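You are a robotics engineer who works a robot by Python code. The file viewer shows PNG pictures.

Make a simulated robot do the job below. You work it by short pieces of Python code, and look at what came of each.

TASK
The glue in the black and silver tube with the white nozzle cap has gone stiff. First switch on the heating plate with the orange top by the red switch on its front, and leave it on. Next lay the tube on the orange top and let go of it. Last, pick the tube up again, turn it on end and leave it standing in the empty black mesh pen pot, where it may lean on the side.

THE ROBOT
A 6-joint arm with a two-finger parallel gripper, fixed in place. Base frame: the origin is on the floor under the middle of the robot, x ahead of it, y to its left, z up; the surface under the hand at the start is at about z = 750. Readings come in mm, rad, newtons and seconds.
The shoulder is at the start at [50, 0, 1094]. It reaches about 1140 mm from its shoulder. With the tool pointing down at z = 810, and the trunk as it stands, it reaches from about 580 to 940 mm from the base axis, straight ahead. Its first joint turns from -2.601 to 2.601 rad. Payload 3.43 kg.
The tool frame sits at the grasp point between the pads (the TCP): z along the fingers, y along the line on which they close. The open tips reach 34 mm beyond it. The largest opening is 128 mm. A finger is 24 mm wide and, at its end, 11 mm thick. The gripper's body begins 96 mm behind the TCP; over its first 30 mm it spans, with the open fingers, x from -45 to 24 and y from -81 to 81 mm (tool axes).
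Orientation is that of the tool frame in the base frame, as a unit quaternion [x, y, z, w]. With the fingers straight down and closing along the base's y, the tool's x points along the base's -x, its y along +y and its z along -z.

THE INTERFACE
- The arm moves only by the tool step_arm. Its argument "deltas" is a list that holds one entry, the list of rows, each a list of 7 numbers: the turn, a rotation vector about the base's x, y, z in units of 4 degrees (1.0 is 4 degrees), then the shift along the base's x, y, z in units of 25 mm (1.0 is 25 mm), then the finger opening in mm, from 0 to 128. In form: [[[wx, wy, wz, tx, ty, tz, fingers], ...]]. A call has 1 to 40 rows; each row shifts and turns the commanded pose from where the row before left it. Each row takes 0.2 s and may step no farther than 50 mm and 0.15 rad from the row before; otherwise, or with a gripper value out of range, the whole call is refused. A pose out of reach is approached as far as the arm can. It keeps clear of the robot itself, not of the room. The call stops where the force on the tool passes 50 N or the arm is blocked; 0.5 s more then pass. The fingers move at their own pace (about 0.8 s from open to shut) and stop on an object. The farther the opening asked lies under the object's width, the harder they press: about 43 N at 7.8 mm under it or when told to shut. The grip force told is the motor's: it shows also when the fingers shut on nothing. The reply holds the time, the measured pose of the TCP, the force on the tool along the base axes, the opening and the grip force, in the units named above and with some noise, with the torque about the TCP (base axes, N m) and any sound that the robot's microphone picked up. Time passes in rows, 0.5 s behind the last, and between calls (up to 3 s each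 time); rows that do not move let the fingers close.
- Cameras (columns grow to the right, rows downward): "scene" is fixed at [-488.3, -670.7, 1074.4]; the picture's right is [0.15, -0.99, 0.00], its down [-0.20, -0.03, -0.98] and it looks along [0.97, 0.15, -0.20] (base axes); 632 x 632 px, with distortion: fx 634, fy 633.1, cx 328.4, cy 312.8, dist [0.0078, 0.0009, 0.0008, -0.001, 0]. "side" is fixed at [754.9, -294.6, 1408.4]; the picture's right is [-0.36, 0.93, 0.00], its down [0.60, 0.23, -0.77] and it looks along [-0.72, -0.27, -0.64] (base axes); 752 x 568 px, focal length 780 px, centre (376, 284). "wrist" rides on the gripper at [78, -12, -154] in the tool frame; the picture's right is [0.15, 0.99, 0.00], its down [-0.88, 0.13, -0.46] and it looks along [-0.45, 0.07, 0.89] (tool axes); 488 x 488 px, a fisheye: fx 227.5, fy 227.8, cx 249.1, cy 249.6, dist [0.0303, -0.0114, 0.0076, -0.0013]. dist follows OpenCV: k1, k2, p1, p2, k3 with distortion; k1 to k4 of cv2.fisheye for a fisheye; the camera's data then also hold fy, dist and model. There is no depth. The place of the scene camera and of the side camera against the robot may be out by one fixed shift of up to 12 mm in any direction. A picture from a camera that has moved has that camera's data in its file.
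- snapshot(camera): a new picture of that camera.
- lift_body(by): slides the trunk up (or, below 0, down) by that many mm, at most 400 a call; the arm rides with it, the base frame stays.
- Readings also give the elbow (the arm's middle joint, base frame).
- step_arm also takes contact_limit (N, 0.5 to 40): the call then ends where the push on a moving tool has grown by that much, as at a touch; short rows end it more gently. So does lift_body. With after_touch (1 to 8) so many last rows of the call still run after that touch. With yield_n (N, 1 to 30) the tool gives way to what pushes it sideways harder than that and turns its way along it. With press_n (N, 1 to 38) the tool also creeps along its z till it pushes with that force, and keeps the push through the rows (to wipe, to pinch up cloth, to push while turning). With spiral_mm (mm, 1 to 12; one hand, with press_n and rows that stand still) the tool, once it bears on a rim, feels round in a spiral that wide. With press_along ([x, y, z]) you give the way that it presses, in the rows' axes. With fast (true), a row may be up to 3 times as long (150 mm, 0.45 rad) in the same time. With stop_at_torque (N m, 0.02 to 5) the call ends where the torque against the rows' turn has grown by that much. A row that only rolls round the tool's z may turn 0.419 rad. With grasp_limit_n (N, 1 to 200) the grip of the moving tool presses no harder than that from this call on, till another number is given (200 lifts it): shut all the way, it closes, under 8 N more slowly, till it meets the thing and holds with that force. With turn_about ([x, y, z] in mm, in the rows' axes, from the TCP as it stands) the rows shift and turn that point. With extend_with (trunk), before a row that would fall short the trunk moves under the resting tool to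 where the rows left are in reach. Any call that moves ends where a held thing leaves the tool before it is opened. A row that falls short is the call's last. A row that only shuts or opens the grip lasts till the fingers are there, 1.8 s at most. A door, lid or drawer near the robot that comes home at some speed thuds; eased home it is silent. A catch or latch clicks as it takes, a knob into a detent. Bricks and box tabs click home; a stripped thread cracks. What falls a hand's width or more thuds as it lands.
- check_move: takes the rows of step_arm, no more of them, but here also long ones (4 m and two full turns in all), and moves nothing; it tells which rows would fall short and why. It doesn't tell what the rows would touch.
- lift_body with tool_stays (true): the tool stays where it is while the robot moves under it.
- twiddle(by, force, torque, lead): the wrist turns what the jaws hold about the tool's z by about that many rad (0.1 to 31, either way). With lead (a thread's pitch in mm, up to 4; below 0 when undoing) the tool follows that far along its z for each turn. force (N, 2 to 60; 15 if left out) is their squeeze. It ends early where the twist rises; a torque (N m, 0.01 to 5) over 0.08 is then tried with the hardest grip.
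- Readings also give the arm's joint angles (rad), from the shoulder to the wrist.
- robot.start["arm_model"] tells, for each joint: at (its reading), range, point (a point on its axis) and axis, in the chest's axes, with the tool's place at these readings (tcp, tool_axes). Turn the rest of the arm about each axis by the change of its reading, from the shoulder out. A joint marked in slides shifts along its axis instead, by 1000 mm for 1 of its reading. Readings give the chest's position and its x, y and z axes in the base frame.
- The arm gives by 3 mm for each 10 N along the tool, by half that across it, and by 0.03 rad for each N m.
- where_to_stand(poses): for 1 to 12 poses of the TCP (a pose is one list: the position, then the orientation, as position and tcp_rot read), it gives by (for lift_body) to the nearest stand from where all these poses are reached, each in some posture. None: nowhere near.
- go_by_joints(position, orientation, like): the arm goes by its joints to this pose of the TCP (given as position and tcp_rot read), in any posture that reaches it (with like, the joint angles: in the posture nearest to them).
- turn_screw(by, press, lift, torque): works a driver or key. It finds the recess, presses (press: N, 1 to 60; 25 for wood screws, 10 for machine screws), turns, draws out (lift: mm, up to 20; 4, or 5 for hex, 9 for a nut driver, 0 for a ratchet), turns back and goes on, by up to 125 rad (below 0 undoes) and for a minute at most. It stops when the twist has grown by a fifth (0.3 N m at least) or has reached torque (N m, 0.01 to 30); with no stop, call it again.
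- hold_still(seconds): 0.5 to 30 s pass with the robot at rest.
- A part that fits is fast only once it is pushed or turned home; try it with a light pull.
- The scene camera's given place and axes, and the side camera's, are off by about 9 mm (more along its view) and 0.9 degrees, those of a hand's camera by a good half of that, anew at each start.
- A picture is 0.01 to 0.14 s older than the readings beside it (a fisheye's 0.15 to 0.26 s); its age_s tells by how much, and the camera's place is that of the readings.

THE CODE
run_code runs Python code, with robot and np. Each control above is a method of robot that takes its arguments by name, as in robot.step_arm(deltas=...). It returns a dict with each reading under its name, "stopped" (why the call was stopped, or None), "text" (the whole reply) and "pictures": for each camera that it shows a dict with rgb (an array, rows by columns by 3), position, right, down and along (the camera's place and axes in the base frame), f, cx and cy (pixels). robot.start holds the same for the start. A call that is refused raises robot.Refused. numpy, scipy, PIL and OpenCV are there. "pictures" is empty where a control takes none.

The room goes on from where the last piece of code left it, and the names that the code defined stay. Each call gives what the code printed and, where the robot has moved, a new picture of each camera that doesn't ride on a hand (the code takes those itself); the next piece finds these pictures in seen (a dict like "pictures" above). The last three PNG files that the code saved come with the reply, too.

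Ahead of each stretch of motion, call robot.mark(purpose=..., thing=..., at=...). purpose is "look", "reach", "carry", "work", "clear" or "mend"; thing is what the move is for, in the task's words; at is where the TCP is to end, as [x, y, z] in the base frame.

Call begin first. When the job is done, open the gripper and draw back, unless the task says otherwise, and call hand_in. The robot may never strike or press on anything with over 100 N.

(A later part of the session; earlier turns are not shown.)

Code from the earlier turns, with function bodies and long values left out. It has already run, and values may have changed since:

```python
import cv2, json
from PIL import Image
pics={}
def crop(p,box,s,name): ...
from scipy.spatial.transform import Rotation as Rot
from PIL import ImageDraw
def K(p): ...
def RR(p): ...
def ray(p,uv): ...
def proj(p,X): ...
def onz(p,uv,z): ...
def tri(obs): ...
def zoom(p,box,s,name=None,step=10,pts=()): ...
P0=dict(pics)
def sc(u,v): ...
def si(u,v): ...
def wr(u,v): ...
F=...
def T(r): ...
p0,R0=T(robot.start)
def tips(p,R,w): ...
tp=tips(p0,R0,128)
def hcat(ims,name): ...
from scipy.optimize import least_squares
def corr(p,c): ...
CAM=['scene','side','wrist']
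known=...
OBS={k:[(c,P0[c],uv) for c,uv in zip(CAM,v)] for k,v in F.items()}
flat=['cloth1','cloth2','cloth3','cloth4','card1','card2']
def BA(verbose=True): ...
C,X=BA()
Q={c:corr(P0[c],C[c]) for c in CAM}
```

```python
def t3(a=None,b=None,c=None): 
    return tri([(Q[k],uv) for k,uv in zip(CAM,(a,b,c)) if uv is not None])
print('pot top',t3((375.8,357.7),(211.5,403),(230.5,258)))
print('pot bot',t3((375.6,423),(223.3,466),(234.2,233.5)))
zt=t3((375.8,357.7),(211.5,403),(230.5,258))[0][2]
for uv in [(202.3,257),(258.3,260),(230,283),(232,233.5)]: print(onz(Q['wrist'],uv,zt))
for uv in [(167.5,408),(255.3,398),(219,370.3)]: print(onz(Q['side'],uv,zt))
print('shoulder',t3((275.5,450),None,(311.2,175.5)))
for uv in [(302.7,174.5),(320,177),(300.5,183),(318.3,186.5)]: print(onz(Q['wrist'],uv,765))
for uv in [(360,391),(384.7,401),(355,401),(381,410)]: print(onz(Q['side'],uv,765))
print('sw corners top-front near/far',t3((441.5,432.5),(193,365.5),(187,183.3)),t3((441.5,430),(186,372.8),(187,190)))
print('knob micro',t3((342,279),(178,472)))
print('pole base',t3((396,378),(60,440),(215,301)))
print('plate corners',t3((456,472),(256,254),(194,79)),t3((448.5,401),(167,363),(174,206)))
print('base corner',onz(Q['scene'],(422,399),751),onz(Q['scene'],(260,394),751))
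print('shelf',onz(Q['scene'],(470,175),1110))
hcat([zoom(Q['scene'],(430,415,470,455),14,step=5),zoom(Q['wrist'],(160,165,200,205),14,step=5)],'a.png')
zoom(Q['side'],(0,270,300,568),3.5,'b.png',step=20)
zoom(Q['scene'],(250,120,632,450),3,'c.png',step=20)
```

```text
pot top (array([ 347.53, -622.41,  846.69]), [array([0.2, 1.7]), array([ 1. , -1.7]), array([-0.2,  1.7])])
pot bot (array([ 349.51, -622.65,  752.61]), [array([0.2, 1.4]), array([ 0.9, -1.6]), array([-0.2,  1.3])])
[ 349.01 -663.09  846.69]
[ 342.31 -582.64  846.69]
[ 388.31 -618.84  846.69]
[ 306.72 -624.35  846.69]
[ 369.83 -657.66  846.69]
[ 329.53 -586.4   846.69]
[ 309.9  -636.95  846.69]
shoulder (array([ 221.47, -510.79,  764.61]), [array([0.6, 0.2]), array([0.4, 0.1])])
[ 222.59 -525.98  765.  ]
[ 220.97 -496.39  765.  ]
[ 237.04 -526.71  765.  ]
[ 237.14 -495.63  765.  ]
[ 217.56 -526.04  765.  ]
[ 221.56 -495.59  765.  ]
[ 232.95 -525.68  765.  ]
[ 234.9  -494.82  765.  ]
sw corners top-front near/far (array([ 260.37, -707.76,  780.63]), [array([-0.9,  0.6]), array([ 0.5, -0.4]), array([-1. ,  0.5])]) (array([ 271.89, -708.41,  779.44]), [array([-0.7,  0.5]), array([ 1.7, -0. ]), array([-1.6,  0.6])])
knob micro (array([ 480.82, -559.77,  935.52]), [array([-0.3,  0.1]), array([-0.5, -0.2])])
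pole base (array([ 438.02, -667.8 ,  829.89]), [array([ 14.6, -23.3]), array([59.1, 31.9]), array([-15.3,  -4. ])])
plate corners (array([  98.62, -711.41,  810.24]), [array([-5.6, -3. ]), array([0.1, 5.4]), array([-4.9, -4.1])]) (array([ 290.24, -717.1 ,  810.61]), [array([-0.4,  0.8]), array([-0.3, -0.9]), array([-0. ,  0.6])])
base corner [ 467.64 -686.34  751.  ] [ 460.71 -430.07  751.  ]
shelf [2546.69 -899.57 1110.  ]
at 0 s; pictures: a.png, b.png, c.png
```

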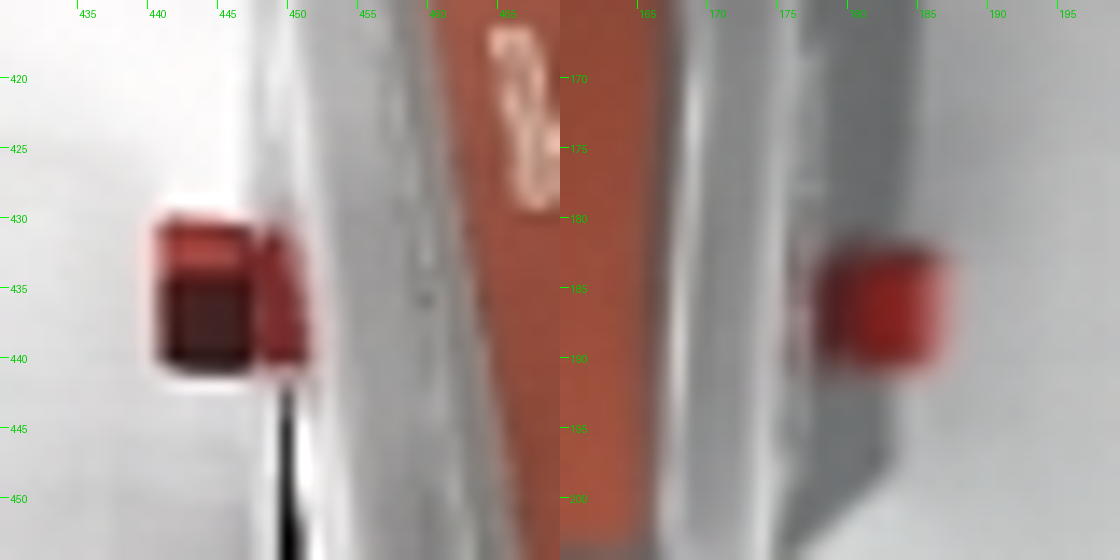

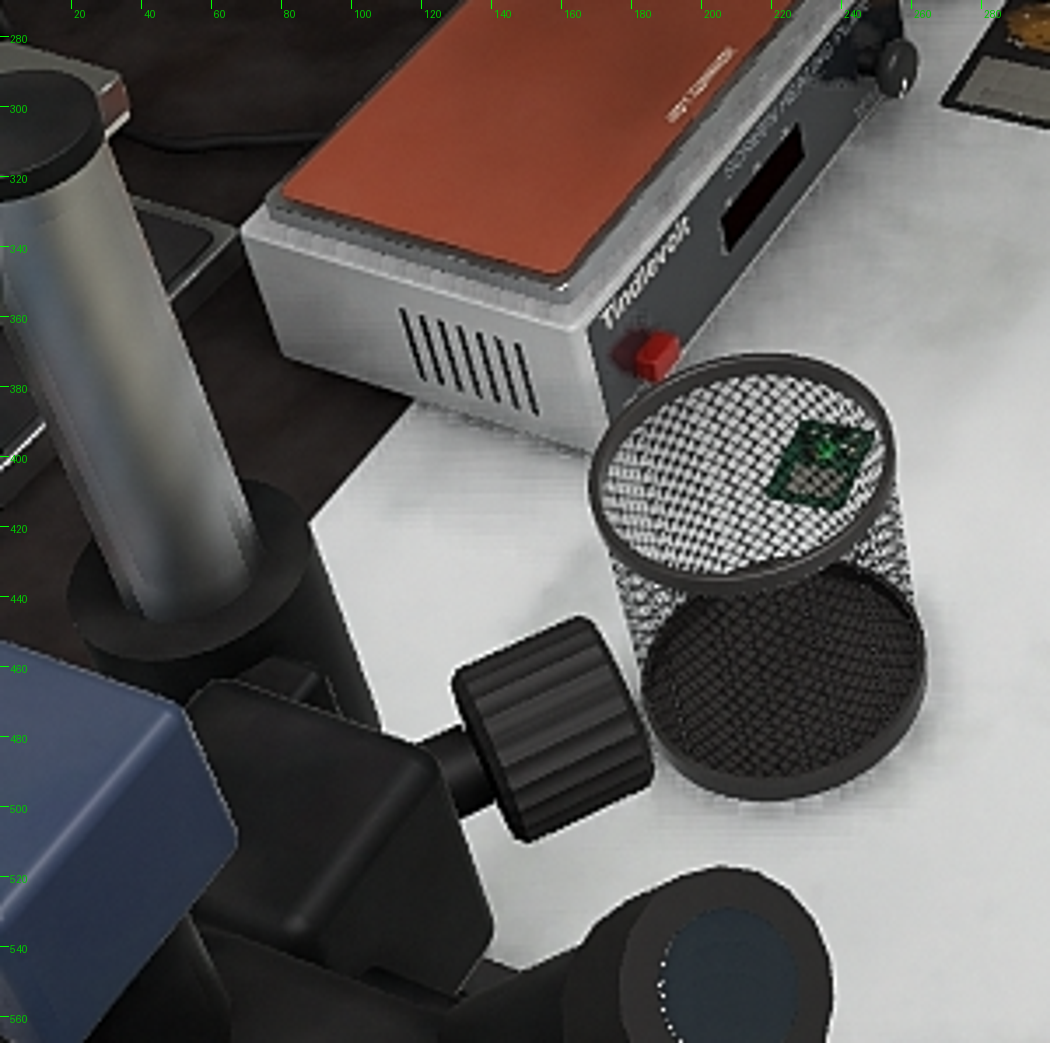

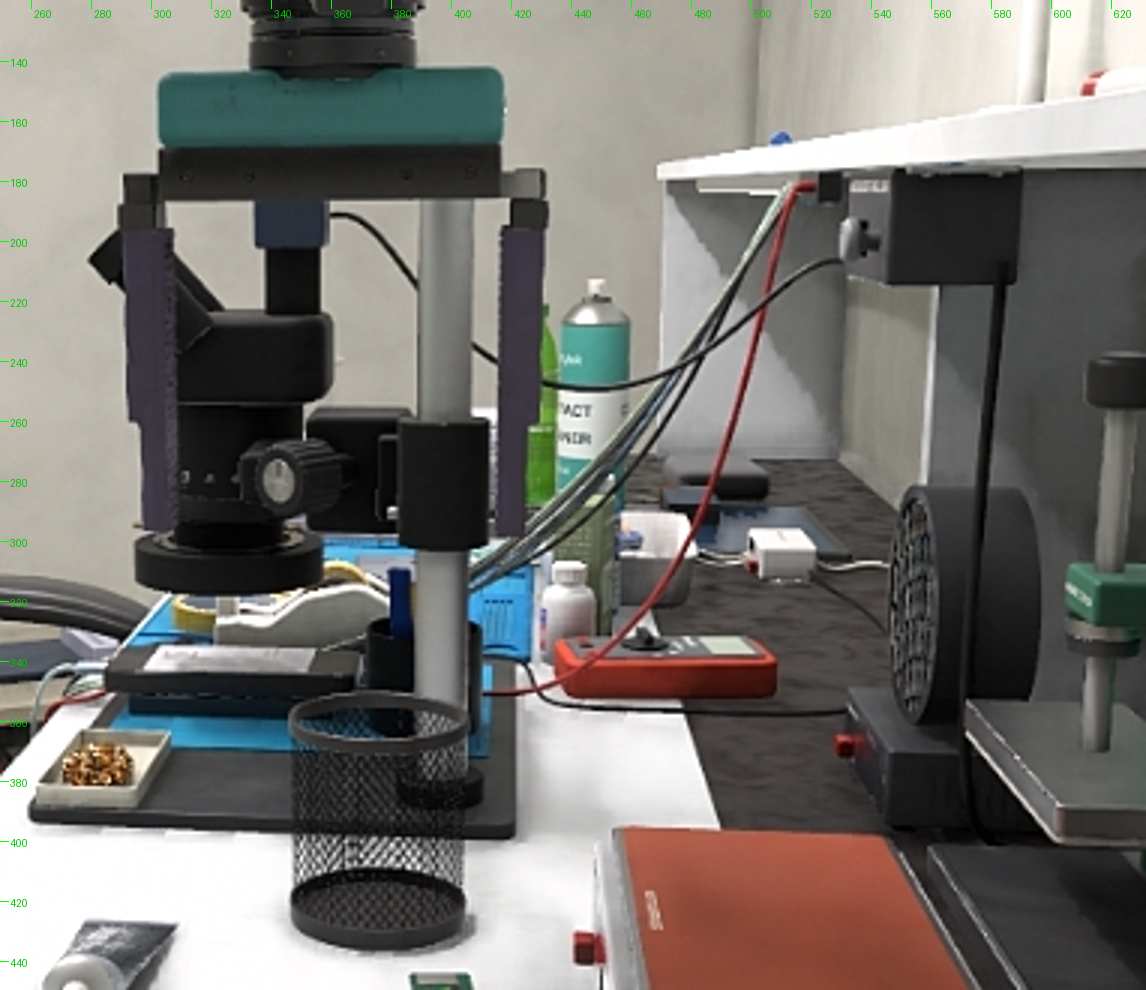

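```python
def line_x(obs):
    A=[];b=[]
    for p,uv in obs:
        o,d=ray(p,uv); n=np.array([d[2],-d[1]]); n/=np.linalg.norm(n); A.append(n); b.append(n@o[1:])
    return np.linalg.lstsq(np.array(A),np.array(b),rcond=None)[0]
print('shelf edge y,z',line_x([(Q['scene'],(470,175)),(Q['scene'],(630,150.5)),(Q['side'],(0,74)),(Q['side'],(118,0))]))
RD=np.diag([-1.,1,-1])
def rx(a): return Rot.from_euler('x',a,degrees=True).as_matrix()
def ry(a): return Rot.from_euler('y',a,degrees=True).as_matrix()
def rz(a): return Rot.from_euler('z',a,degrees=True).as_matrix()
def to_rows(poses):
    rows=[]
    for (pa,Ra,_),(pb,Rb,w) in zip(poses[:-1],poses[1:]):
        rows.append([float(v) for v in np.r_[np.degrees(Rot.from_matrix(Rb@Ra.T).as_rotvec())/4,(np.array(pb)-pa)/25,w]])
    return rows
def sl(Ra,Rb,t): return Rot.from_rotvec(t*Rot.from_matrix(Rb@Ra.T).as_rotvec()).as_matrix()@Ra
def ss(t,a=0,b=1):
    t=np.clip((t-a)/(b-a),0,1); return t*t*(3-2*t)
def bez(P,t):
    P=[np.array(p,float) for p in P]
    while len(P)>1: P=[(1-t)*a+t*b for a,b in zip(P[:-1],P[1:])]
    return P[0]
def ease(n):
    v=np.minimum(1,np.minimum(np.arange(n)+.7,n-np.arange(n)-.5)/3); return np.r_[0,np.cumsum(v)/v.sum()]
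Rpress=rx(-30)@RD; print(Rpress)
edge=Rpress@np.array([0,-11,34])
Ppress=np.array([266,-708,775.5])-edge; print(Ppress)
Rg2=ry(-45)@RD; print(Rg2[:,2])
Rpot=rz(90)@ry(37.6)@RD; print(Rpot)
plan=[(p0,R0,128),(Ppress+[0,15,0],Rpress,0),(Ppress+[0,-6,0],Rpress,0),([250,-600,860],RD,60),([245,-510.5,830],RD,60),([245,-510.5,787],RD,60),([235,-530,880],RD,60),([175,-775,900],RD,60),([175,-775,859],RD,60),([147,-775,857],Rg2,60),([200,-740,950],Rg2,60),([348,-610,990],Rpot,60),([348,-610,868],Rpot,60)]
print(robot.check_move(deltas=[to_rows(plan)])['text'])
```

```text
shelf edge y,z [-849.03 1105.03]
[[-1.    0.    0.  ]
 [ 0.    0.87 -0.5 ]
 [ 0.   -0.5  -0.87]]
[ 266.   -681.47  799.44]
[ 0.71  0.   -0.71]
[[-0.   -1.   -0.  ]
 [-0.79  0.   -0.61]
 [ 0.61  0.   -0.79]]
every row is in reach
at 0 s; pictures: scene, side
```

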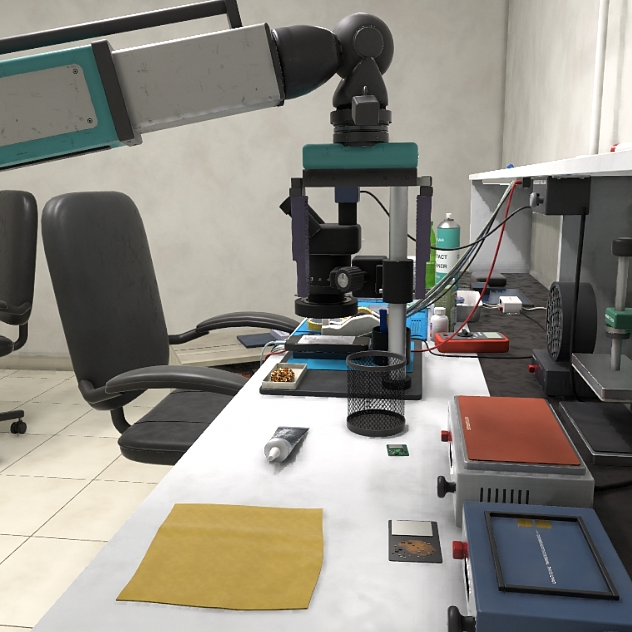

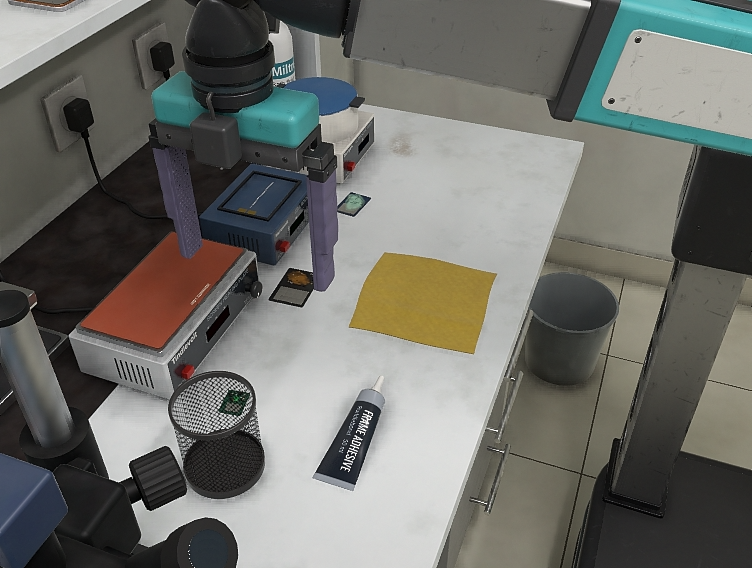

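```python
def run(poses,**kw):
    global last,cmd
    r=robot.step_arm(deltas=[to_rows(poses)],**kw); last=r; cmd=poses[-1]
    print(r['text']); return r
def snap():
    raw={c:robot.snapshot(camera=c)['pictures'][c] for c in CAM}
    return raw,{c:corr(raw[c],C[c]) for c in CAM}
pre=Ppress+[0,14,0]
robot.mark(purpose='reach',thing='red switch of the heating plate with the orange top',at=[float(v) for v in pre])
poses=[(bez([p0,[262,-625,900],[265,-640,810],pre],t),sl(R0,Rpress,ss(t,0,.9)),float(128*(1-ss(t,0,.6)))) for t in ease(12)]
poses=[(p,R,w if w>14 else 0.) for p,R,w in poses]
r=run(poses)
P1,Q1=snap(); p1,R1=T(r); tp1=tips(p1,R1,max(0,r['width']))
btn=np.array([266,-708,775.5])
def around(q,X,h,s,pts=(),step=10):
    u,v=np.round(proj(q,X)).astype(int); return zoom(q,(int(u-h),int(v-h),int(u+h),int(v+h)),s,pts=pts,step=step)
hcat([around(Q1['scene'],btn,40,8,tp1+[btn]),around(Q1['side'],btn,40,8,tp1+[btn])],'a.png')
around(Q1['wrist'],btn,60,8,tp1+[btn]).save('b.png')
zoom(Q1['side'],(0,0,330,160),3.5,'c.png',step=20,pts=[[x,-849,1105] for x in range(-100,400,25)])
```

```text
t: 2.8
position: [266.5, -667.7, 797.9]
tcp_rot: [0.001, 0.966, -0.257, 0.001]
ft_force: [0.3, 0.3, 0.0]
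torque: [0.03, -0.04, -0.01]
width: 0.0
gripper_force: 33.4
joint angles: [1.194, 1.433, 0.0, 0.073, -0.227, -0.955, -1.105]
elbow: [231.0, -454.8, 1028.3]
joints allow a turn about the tool's z of: [4.014, -1.92]
trunk travel left (down, up): [-569.0, 141.0]
chest position: [0.5, 0.0, 1094.6]
chest axes: [[1.0, 0.0, 0.0001], [0.0, 1.0, 0.0001], [-0.0001, -0.0001, 1.0]]
at 3 s; pictures: scene, side, a.png, b.png, c.png
```

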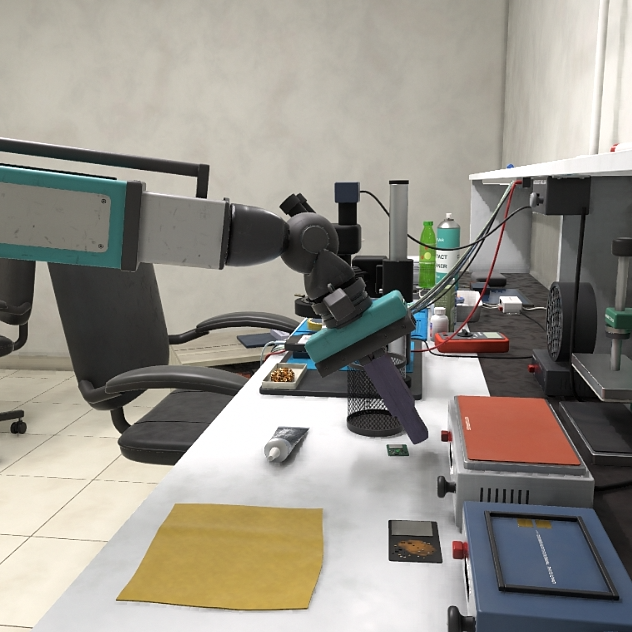

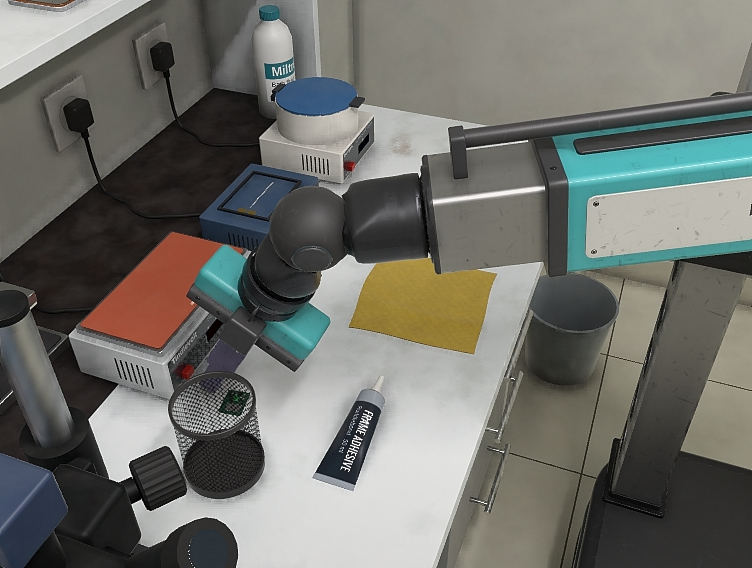

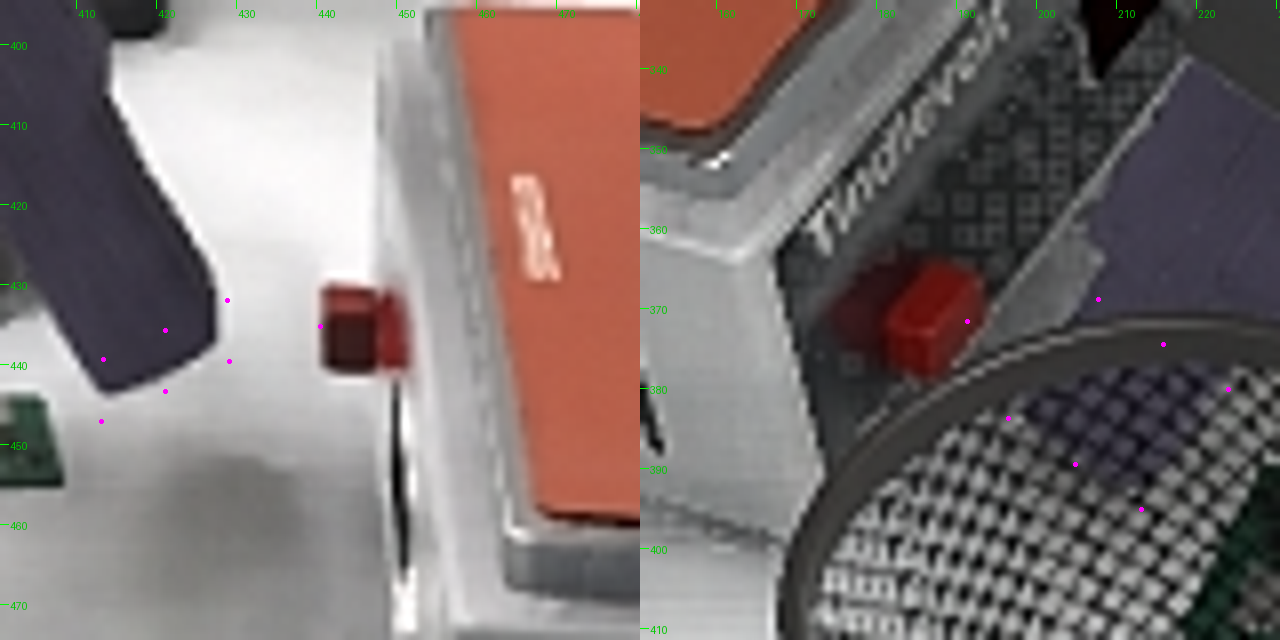

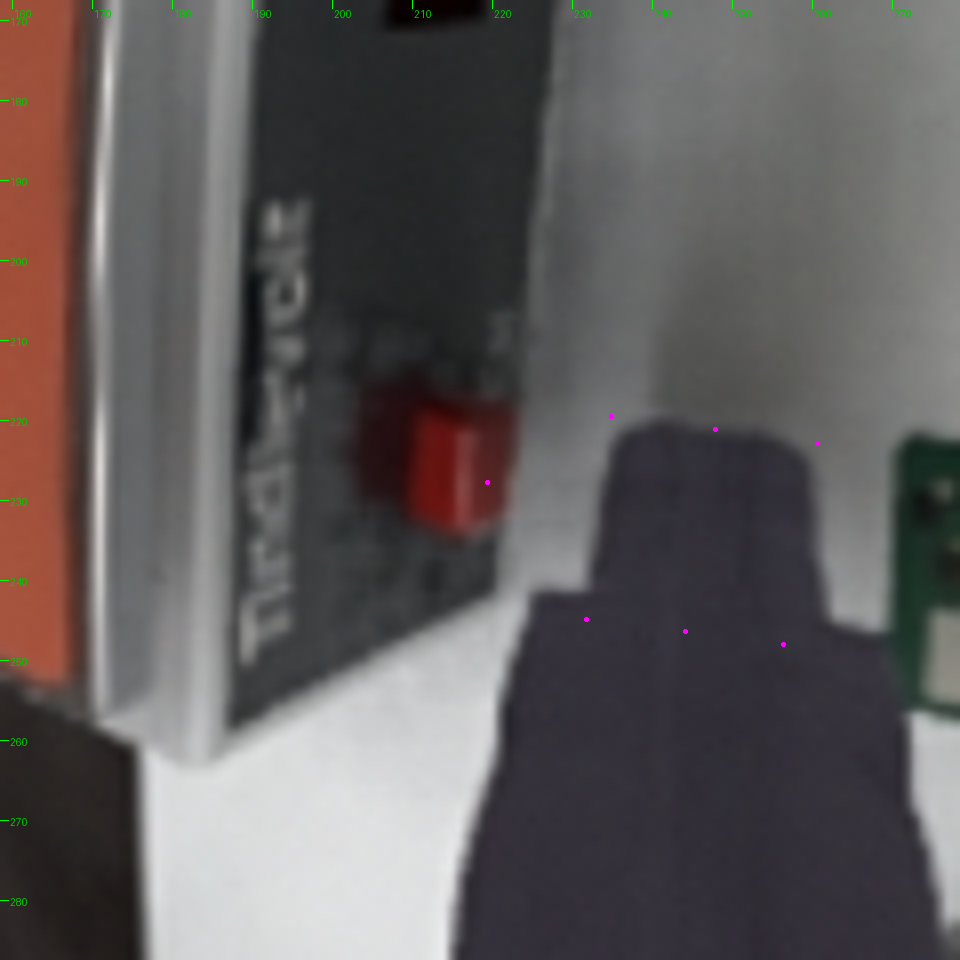

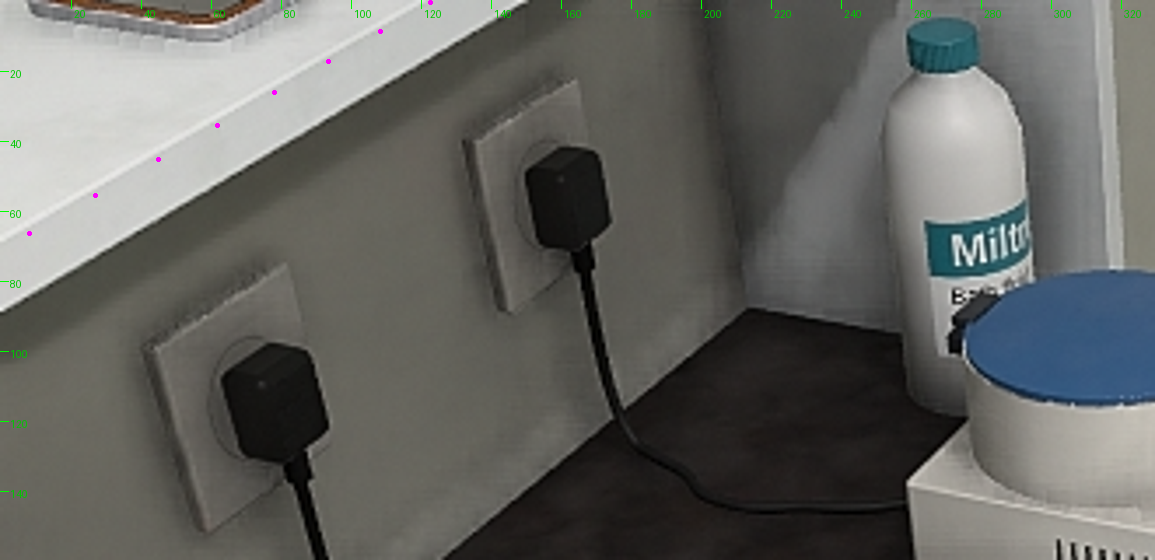

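```python
known+=[('scene',P1['scene'],tp1[2],(413.3,444.5)),('scene',P1['scene'],tp1[6],(428.5,437)),('scene',P1['scene'],tp1[7],(428,429.3))]
OBS['switch'].append(('wrist',P1['wrist'],(216,225.8)))
OBS['or_far_front'].append(('wrist',P1['wrist'],(167.3,253.5)))
hcat([zoom(Q1['wrist'],(60,20,460,330),3,step=20,pts=list(X.values()))],'a.png')
hcat([around(Q1['wrist'],X[k],15,8,[X[k]]) for k in ['nozzle','crimpR','pcb','card1','cloth1']],'b.png')
```

```text
at 3 s; pictures: a.png, b.png
```

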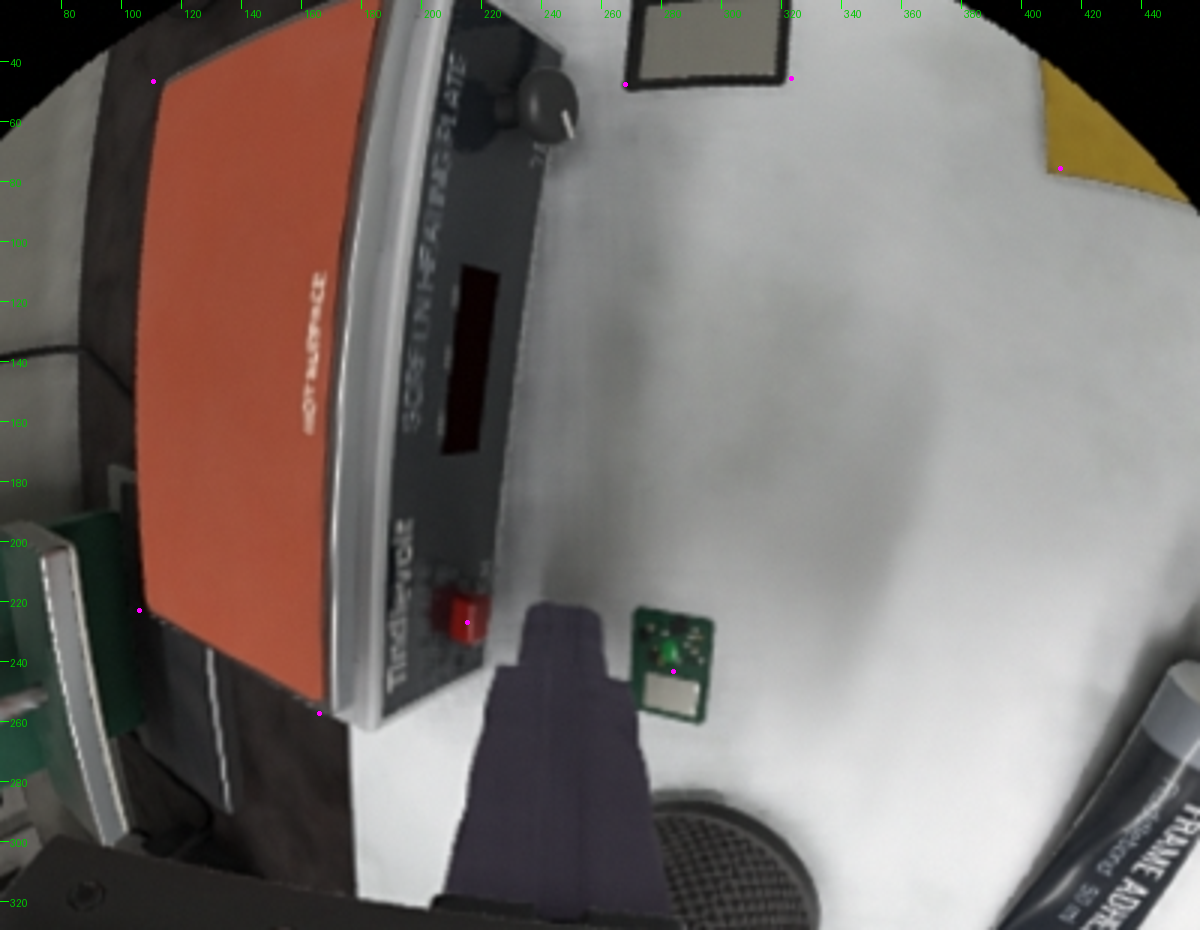

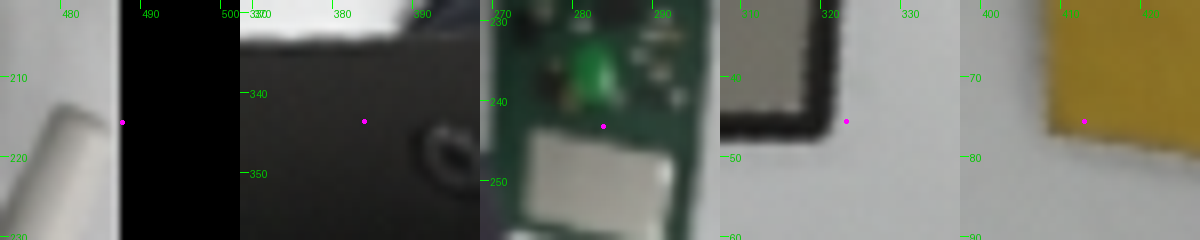

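```python
for k,uv in {'or_far_back':(108.5,222),'or_near_back':(113.5,46.5),'card1':(321.3,48),'card2':(267.8,49.7),'cloth1':(408.3,77),'pcb':(283.3,241.3),'nozzle':(482.5,215.5)}.items(): OBS[k].append(('wrist',P1['wrist'],uv))
C,X=BA()
Q={c:corr(P0[c],C[c]) for c in CAM}; Q1={c:corr(P1[c],C[c]) for c in CAM}
print('edge now',p1+R1@[0,-11,33.5])
```

```text
cost 37.429752944490254 flat 749.2351525111216
scene [ 8.27 -7.99 -4.02] [-0.16  0.32  0.56]
side [-1.54  2.36 -0.76] [ 0.08 -0.36  0.1 ]
wrist [ 4.35 -1.85  3.  ] [-0.05 -0.34  0.11]
or_far_front [ 283.67 -728.91  819.67] [array([0.1, 0. ]), array([0.2, 0.1]), array([-0.5, -1.5]), array([0.1, 0.6])]
or_far_back [ 283.91 -834.06  820.05] [array([-0.5,  0. ]), array([-1.6,  0. ]), array([ 1. , -0.9]), array([-0.4, -0.1])]
or_near_front [  94.9  -728.78  820.27] [array([-0.7,  0.1]), array([-1. ,  0.1]), array([-0.2, -0.6])]
or_near_back [  94.98 -833.34  820.54] [array([0.4, 0.1]), array([ 1.3, -0.4]), array([0.8, 0.3]), array([-0.3,  0.5])]
switch [ 266.03 -713.51  773.72] [array([ 0.4, -0.3]), array([-0.1,  0.1]), array([ 1.2, -0.1]), array([ 0. , -0.1])]
cloth1 [ 111.18 -583.98  749.34] [array([0.3, 0.2]), array([-0.2, -0. ]), array([-0.7,  0.5]), array([ 1.2, -0.2])]
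cloth2 [ 101.2  -426.12  749.81] [array([-0.3,  0.4]), array([-0.3, -0.1]), array([-0.1,  0.7])]
cloth3 [ -55.53 -438.34  748.63] [array([ 0.1, -0.1]), array([ 0.2, -0.5]), array([-0.2,  0.2])]
cloth4 [ -46.42 -596.22  748.91] [array([-0.2, -0.1]), array([-0. , -0.2]), array([-0.4,  0.1])]
nozzle [ 190.35 -510.48  765.43] [array([ 1.3, -0.3]), array([0.1, 1.2]), array([-0.1, -0.2]), array([ 0.6, -0.2])]
crimpL [ 330.32 -487.47  748.95] [array([-0.1, -0.1]), array([0.1, 0. ]), array([-0.4, -0.1])]
crimpR [ 331.11 -531.56  749.35] [array([ 0.3, -0.2]), array([1. , 0.1]), array([-1.1,  0.1])]
pcb [ 269.63 -655.39  749.31] [array([-0.3,  0.1]), array([-0.2, -0.1]), array([-0.2, -0.3]), array([0. , 0.2])]
card1 [  98.3 -653.3  749.1] [array([ 0.3, -0.2]), array([0. , 0.2]), array([-0.4,  0.3]), array([ 0.4, -0.3])]
card2 [ 100.86 -700.3   749.49] [array([-0.5,  0.3]), array([-0.3,  0. ]), array([-0.3,  0.3]), array([-0. , -0.2])]
bluesw [  16.42 -717.43  772.07] [array([ 0.7, -0.2]), array([0.3, 0.1]), array([1. , 0.1])]
[array([ 1. , -0.4]), array([ 0.6, -0.2]), array([-1. , -0.6]), array([-1. , -0.5]), array([-0.5, -0.1]), array([-0.5,  0.1]), array([-0.5,  0.2]), array([ 1. , -0.3]), array([ 0.8, -0.3]), array([0.4, 0. ]), array([-1.2, -0.3]), array([-1.4,  0.1]), array([1.3, 0.2]), array([1.4, 0.2]), array([-0.8,  0.6]), array([-0.2,  0.6]), array([0.1, 0.9])]
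edge now [ 266.52 -693.89  774.29]
at 3 s; pictures: none, as the robot has not moved
```

```python
robot.mark(purpose='work',thing='red switch of the heating plate with the orange top',at=[266,-688,797.3])
dy=[-5,-5,-3.5]+[-1.5]*8+[6,10]
rows=[[0,0,0,0,d/25,(-0.3/25 if i<2 else 0),0] for i,d in enumerate(dy)]
r=robot.step_arm(deltas=[rows],contact_limit=8,after_touch=2); last=r; print(r['text'])
P2,Q2=snap()
zoom(Q2['wrist'],(120,20,320,280),4,'a.png',step=20)
hcat([around(Q2['scene'],btn,40,8),around(Q2['side'],btn,40,8)],'b.png')
```

```text
t: 5.8
position: [264.6, -667.4, 796.6]
tcp_rot: [0.001, 0.966, -0.258, 0.001]
ft_force: [-0.8, 0.2, 0.3]
torque: [0.01, 0.0, -0.03]
width: 0.0
gripper_force: 33.3
joint angles: [1.196, 1.429, 0.0, 0.072, -0.227, -0.949, -1.107]
elbow: [228.8, -453.3, 1023.4]
joints allow a turn about the tool's z of: [4.014, -1.92]
a touch in row 8; it went on from row 12
trunk travel left (down, up): [-569.0, 141.0]
chest position: [0.4, 0.0, 1094.6]
chest axes: [[1.0, 0.0, 0.0002], [0.0, 1.0, 0.0001], [-0.0002, -0.0001, 1.0]]
at 6 s; pictures: scene, side, a.png, b.png
```

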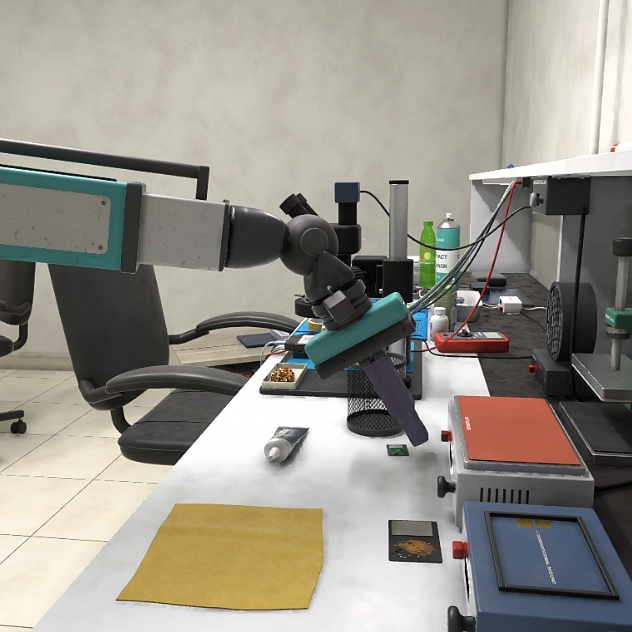

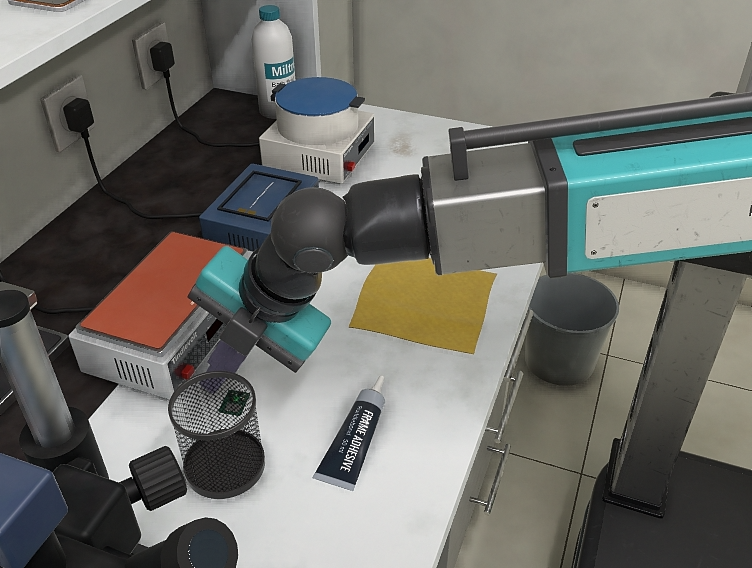

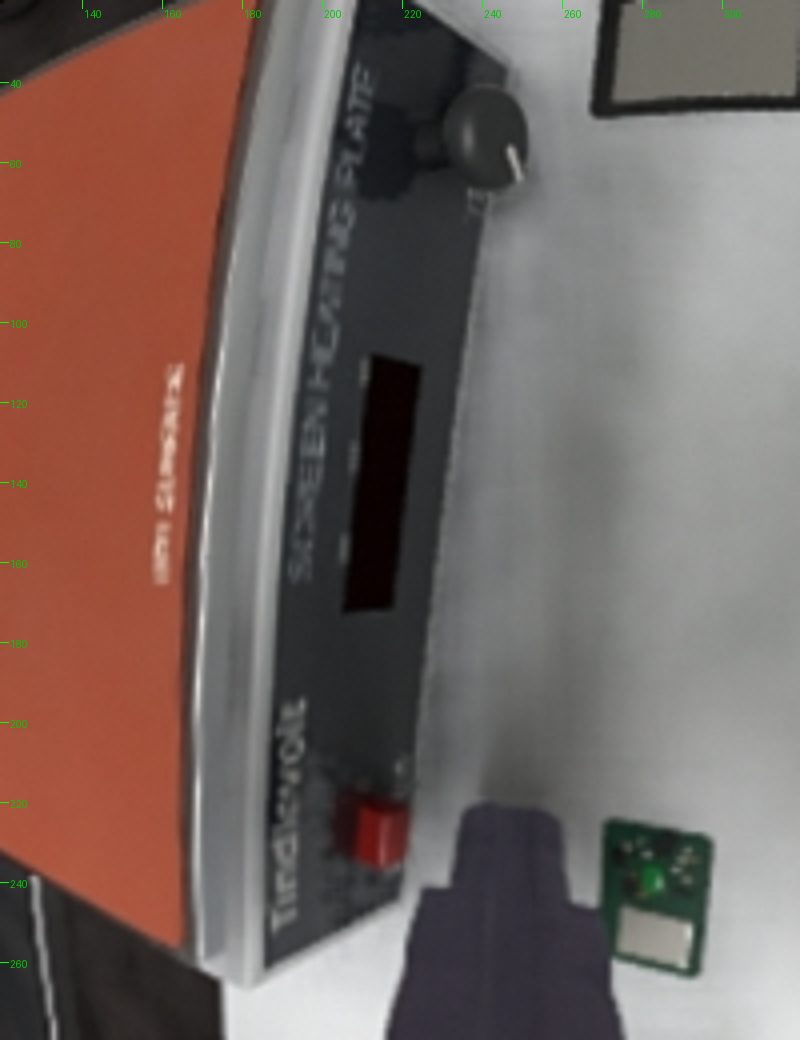

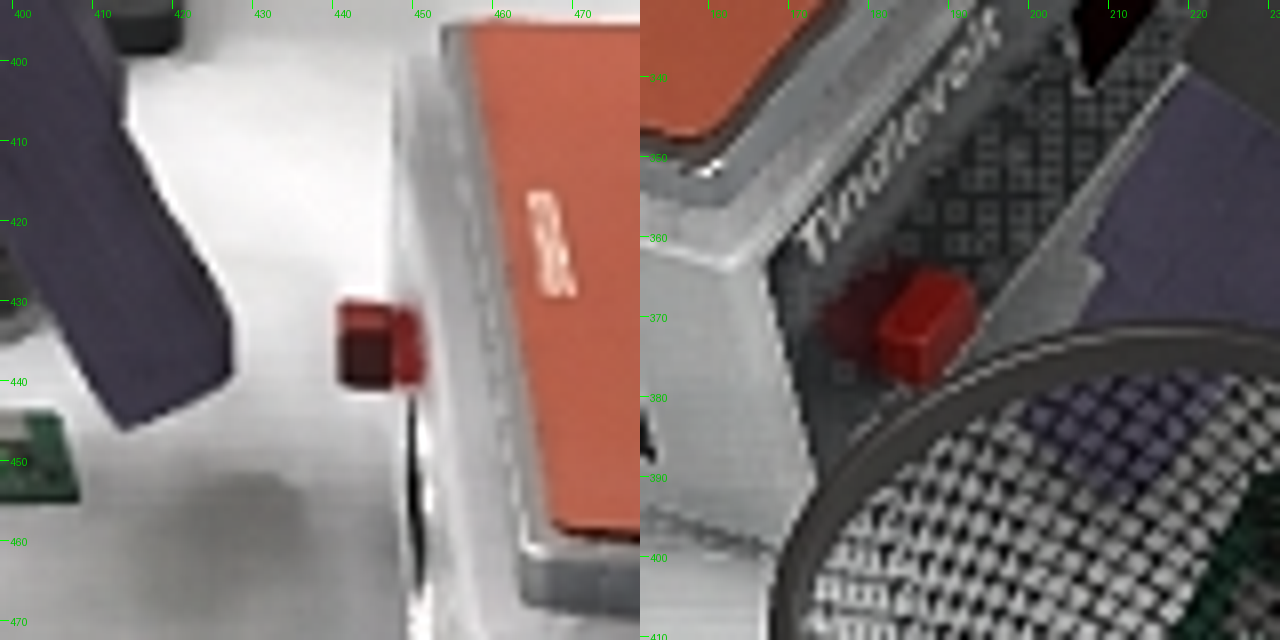

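```python
def avg(c,n=8):
    ps=[robot.snapshot(camera=c)['pictures'][c] for i in range(n)]
    q=corr(ps[0],C[c]); q['rgb']=np.mean([p['rgb'].astype(float) for p in ps],0).astype(np.uint8); return q
A={c:avg(c) for c in CAM}
def bright(q,g=.6):
    q=dict(q); q['rgb']=(255*(q['rgb']/255.)**g).astype(np.uint8); return q
hcat([zoom(bright(Q1['wrist']),(190,198,240,248),12),zoom(bright(A['wrist']),(190,198,240,248),12)],'a.png')
hcat([zoom(bright(A['side']),(170,350,205,385),12),zoom(bright(Q['side']),(266,228,301,263),12),zoom(bright(A['side']),(333,150,368,185),12)],'b.png')
hcat([zoom(bright(Q1['scene']),(432,420,462,450),14),zoom(bright(A['scene']),(432,420,462,450),14),zoom(bright(A['scene']),(445,532,480,567),12)],'c.png')
print(last.keys())
```

```text
dict_keys(['stopped', 'text', 't', 'position', 'tcp_rot', 'ft_force', 'torque', 'width', 'gripper_force', 'joint angles', 'elbow', "joints allow a turn about the tool's z of", 'a touch in row 8; it went on from row 12', 'trunk travel left (down, up)', 'chest position', 'chest axes', 'pictures'])
at 6 s; pictures: a.png, b.png, c.png
```

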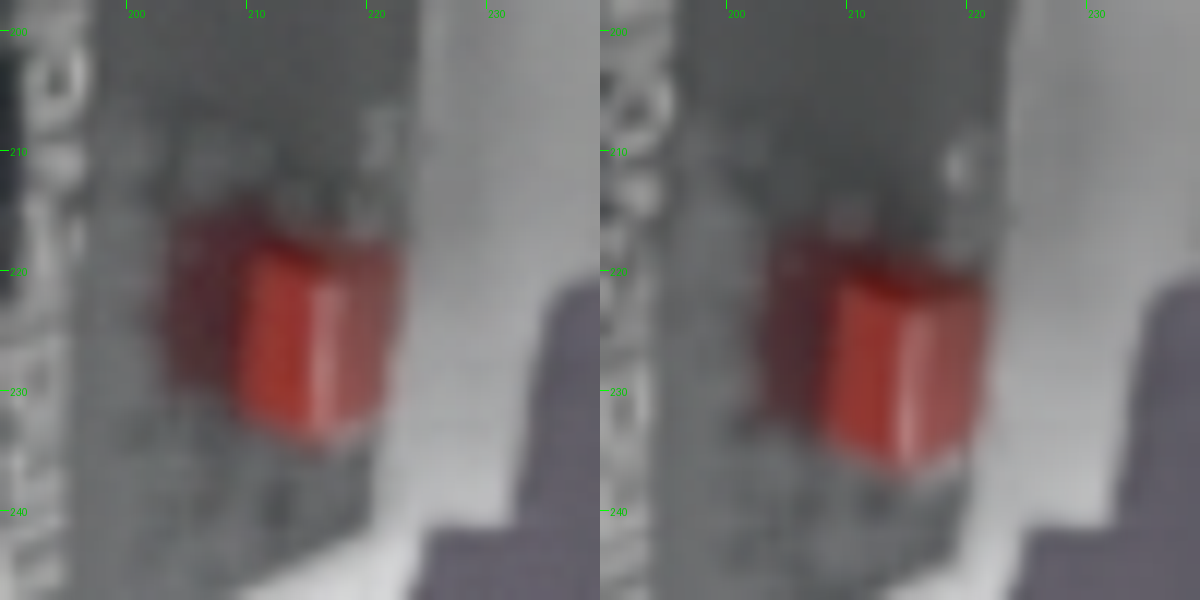

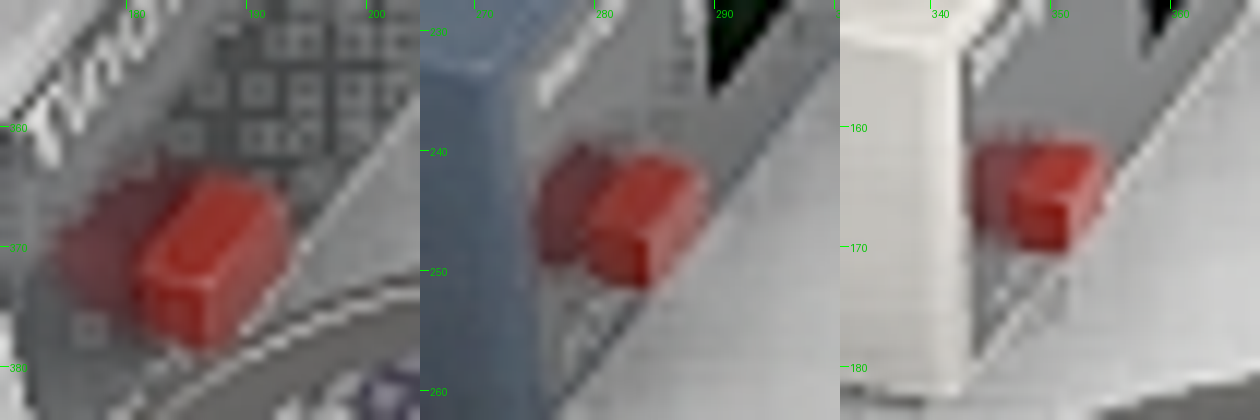

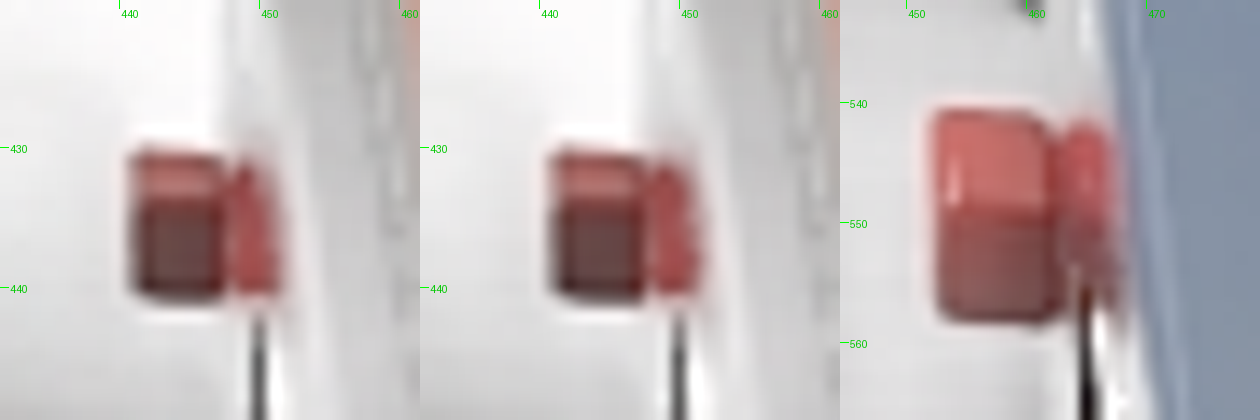

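```python
for n,q in [('before',Q1['wrist']),('after',A['wrist'])]:
    print(n,q['rgb'][125:160,213:218].reshape(-1,3).mean(0),q['rgb'][224:231,211:214].reshape(-1,3).mean(0),q['rgb'][100:200,120:150].reshape(-1,3).mean(0))
hcat([zoom(bright(Q1['wrist']),(150,0,270,280),4,step=20),zoom(bright(A['wrist']),(150,0,270,280),4,step=20)],'a.png')
ims=[]
for c,box in [('side',(50,220,290,460)),('scene',(392,340,632,580))]:
    d=dict(A[c]); d['rgb']=np.clip(128+3*(A[c]['rgb'].astype(int)-Q1[c]['rgb']),0,255).astype(np.uint8); ims.append(zoom(d,box,2.5,step=40))
hcat(ims,'b.png')
```

```text
before [10.77  1.03  0.96] [97.29 19.67 16.38] [154.51  76.23  55.49]
after [10.11  0.61  0.54] [95.71 19.29 16.05] [153.29  75.45  54.82]
at 6 s; pictures: a.png, b.png
```

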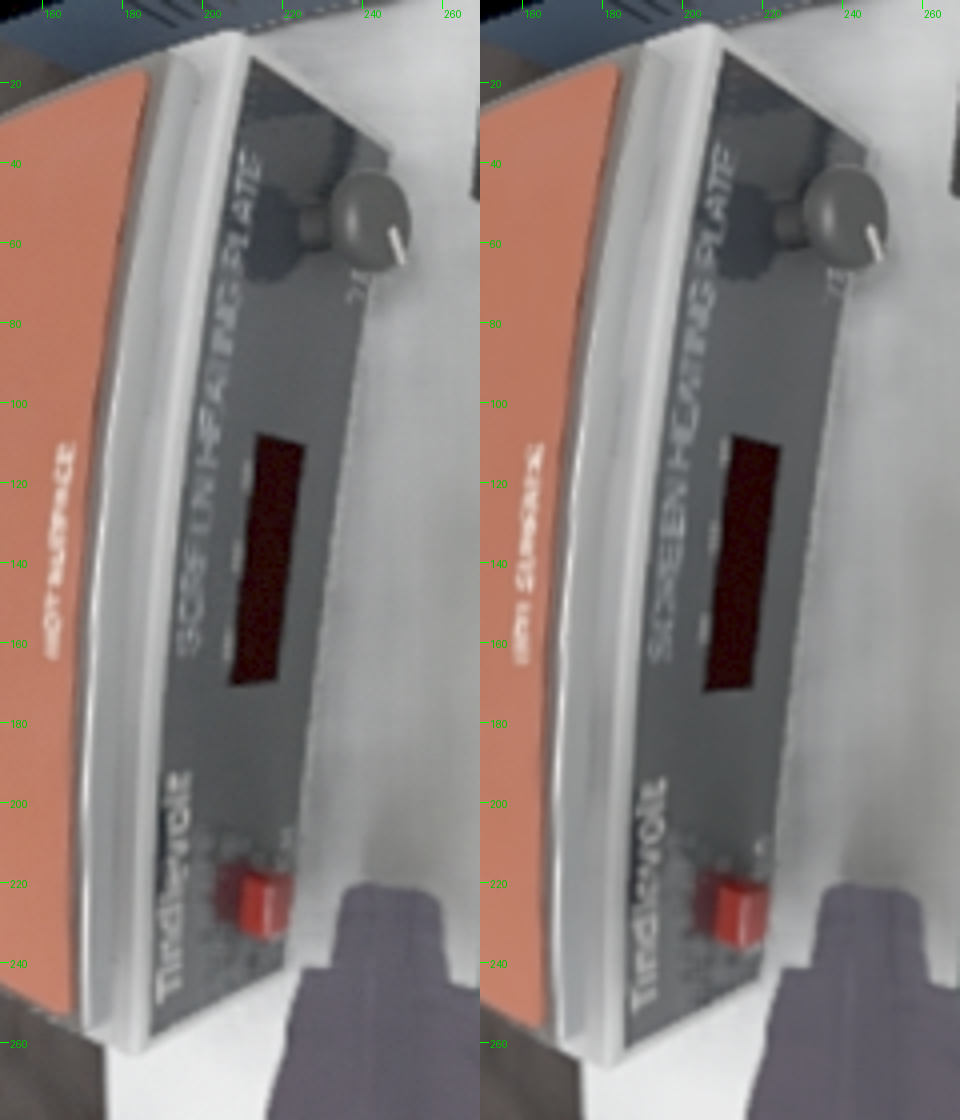

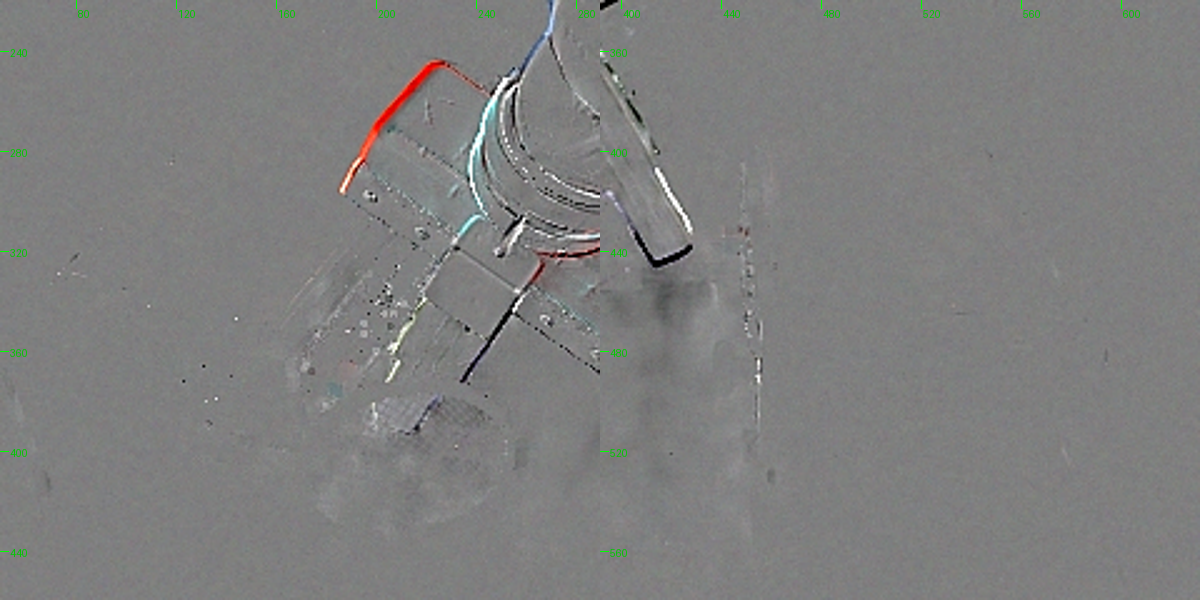

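```python
robot.mark(purpose='work',thing='red switch of the heating plate with the orange top',at=[266,-688,797.3])
dy=[-5,-5,-4]+[-1.5]*8
rows=[[0,0,0,(0.5/25 if i<3 else 0),d/25,(0.25/25 if i<3 else 0),0] for i,d in enumerate(dy)]
r=robot.step_arm(deltas=[rows],contact_limit=16); last=r; print(r['text'])
P3,Q3=snap()
zoom(Q3['wrist'],(120,20,320,280),4,'a.png',step=20)
hcat([around(Q3['scene'],btn,30,10),around(Q3['side'],btn,30,10)],'b.png')
```

```text
t: 8.5
position: [267.6, -690.0, 800.0]
tcp_rot: [0.001, 0.968, -0.252, 0.002]
ft_force: [2.4, 8.7, -0.7]
torque: [0.26, -0.06, 0.03]
width: 0.0
gripper_force: 33.4
joint angles: [1.208, 1.442, 0.0, 0.096, -0.206, -0.969, -1.129]
elbow: [232.2, -478.9, 1029.6]
joints allow a turn about the tool's z of: [4.014, -1.745]
trunk travel left (down, up): [-569.0, 141.0]
chest position: [0.6, 0.5, 1094.6]
chest axes: [[1.0, 0.0, 0.0], [0.0, 1.0, -0.0004], [0.0, 0.0004, 1.0]]
at 8 s; pictures: scene, side, a.png, b.png
```

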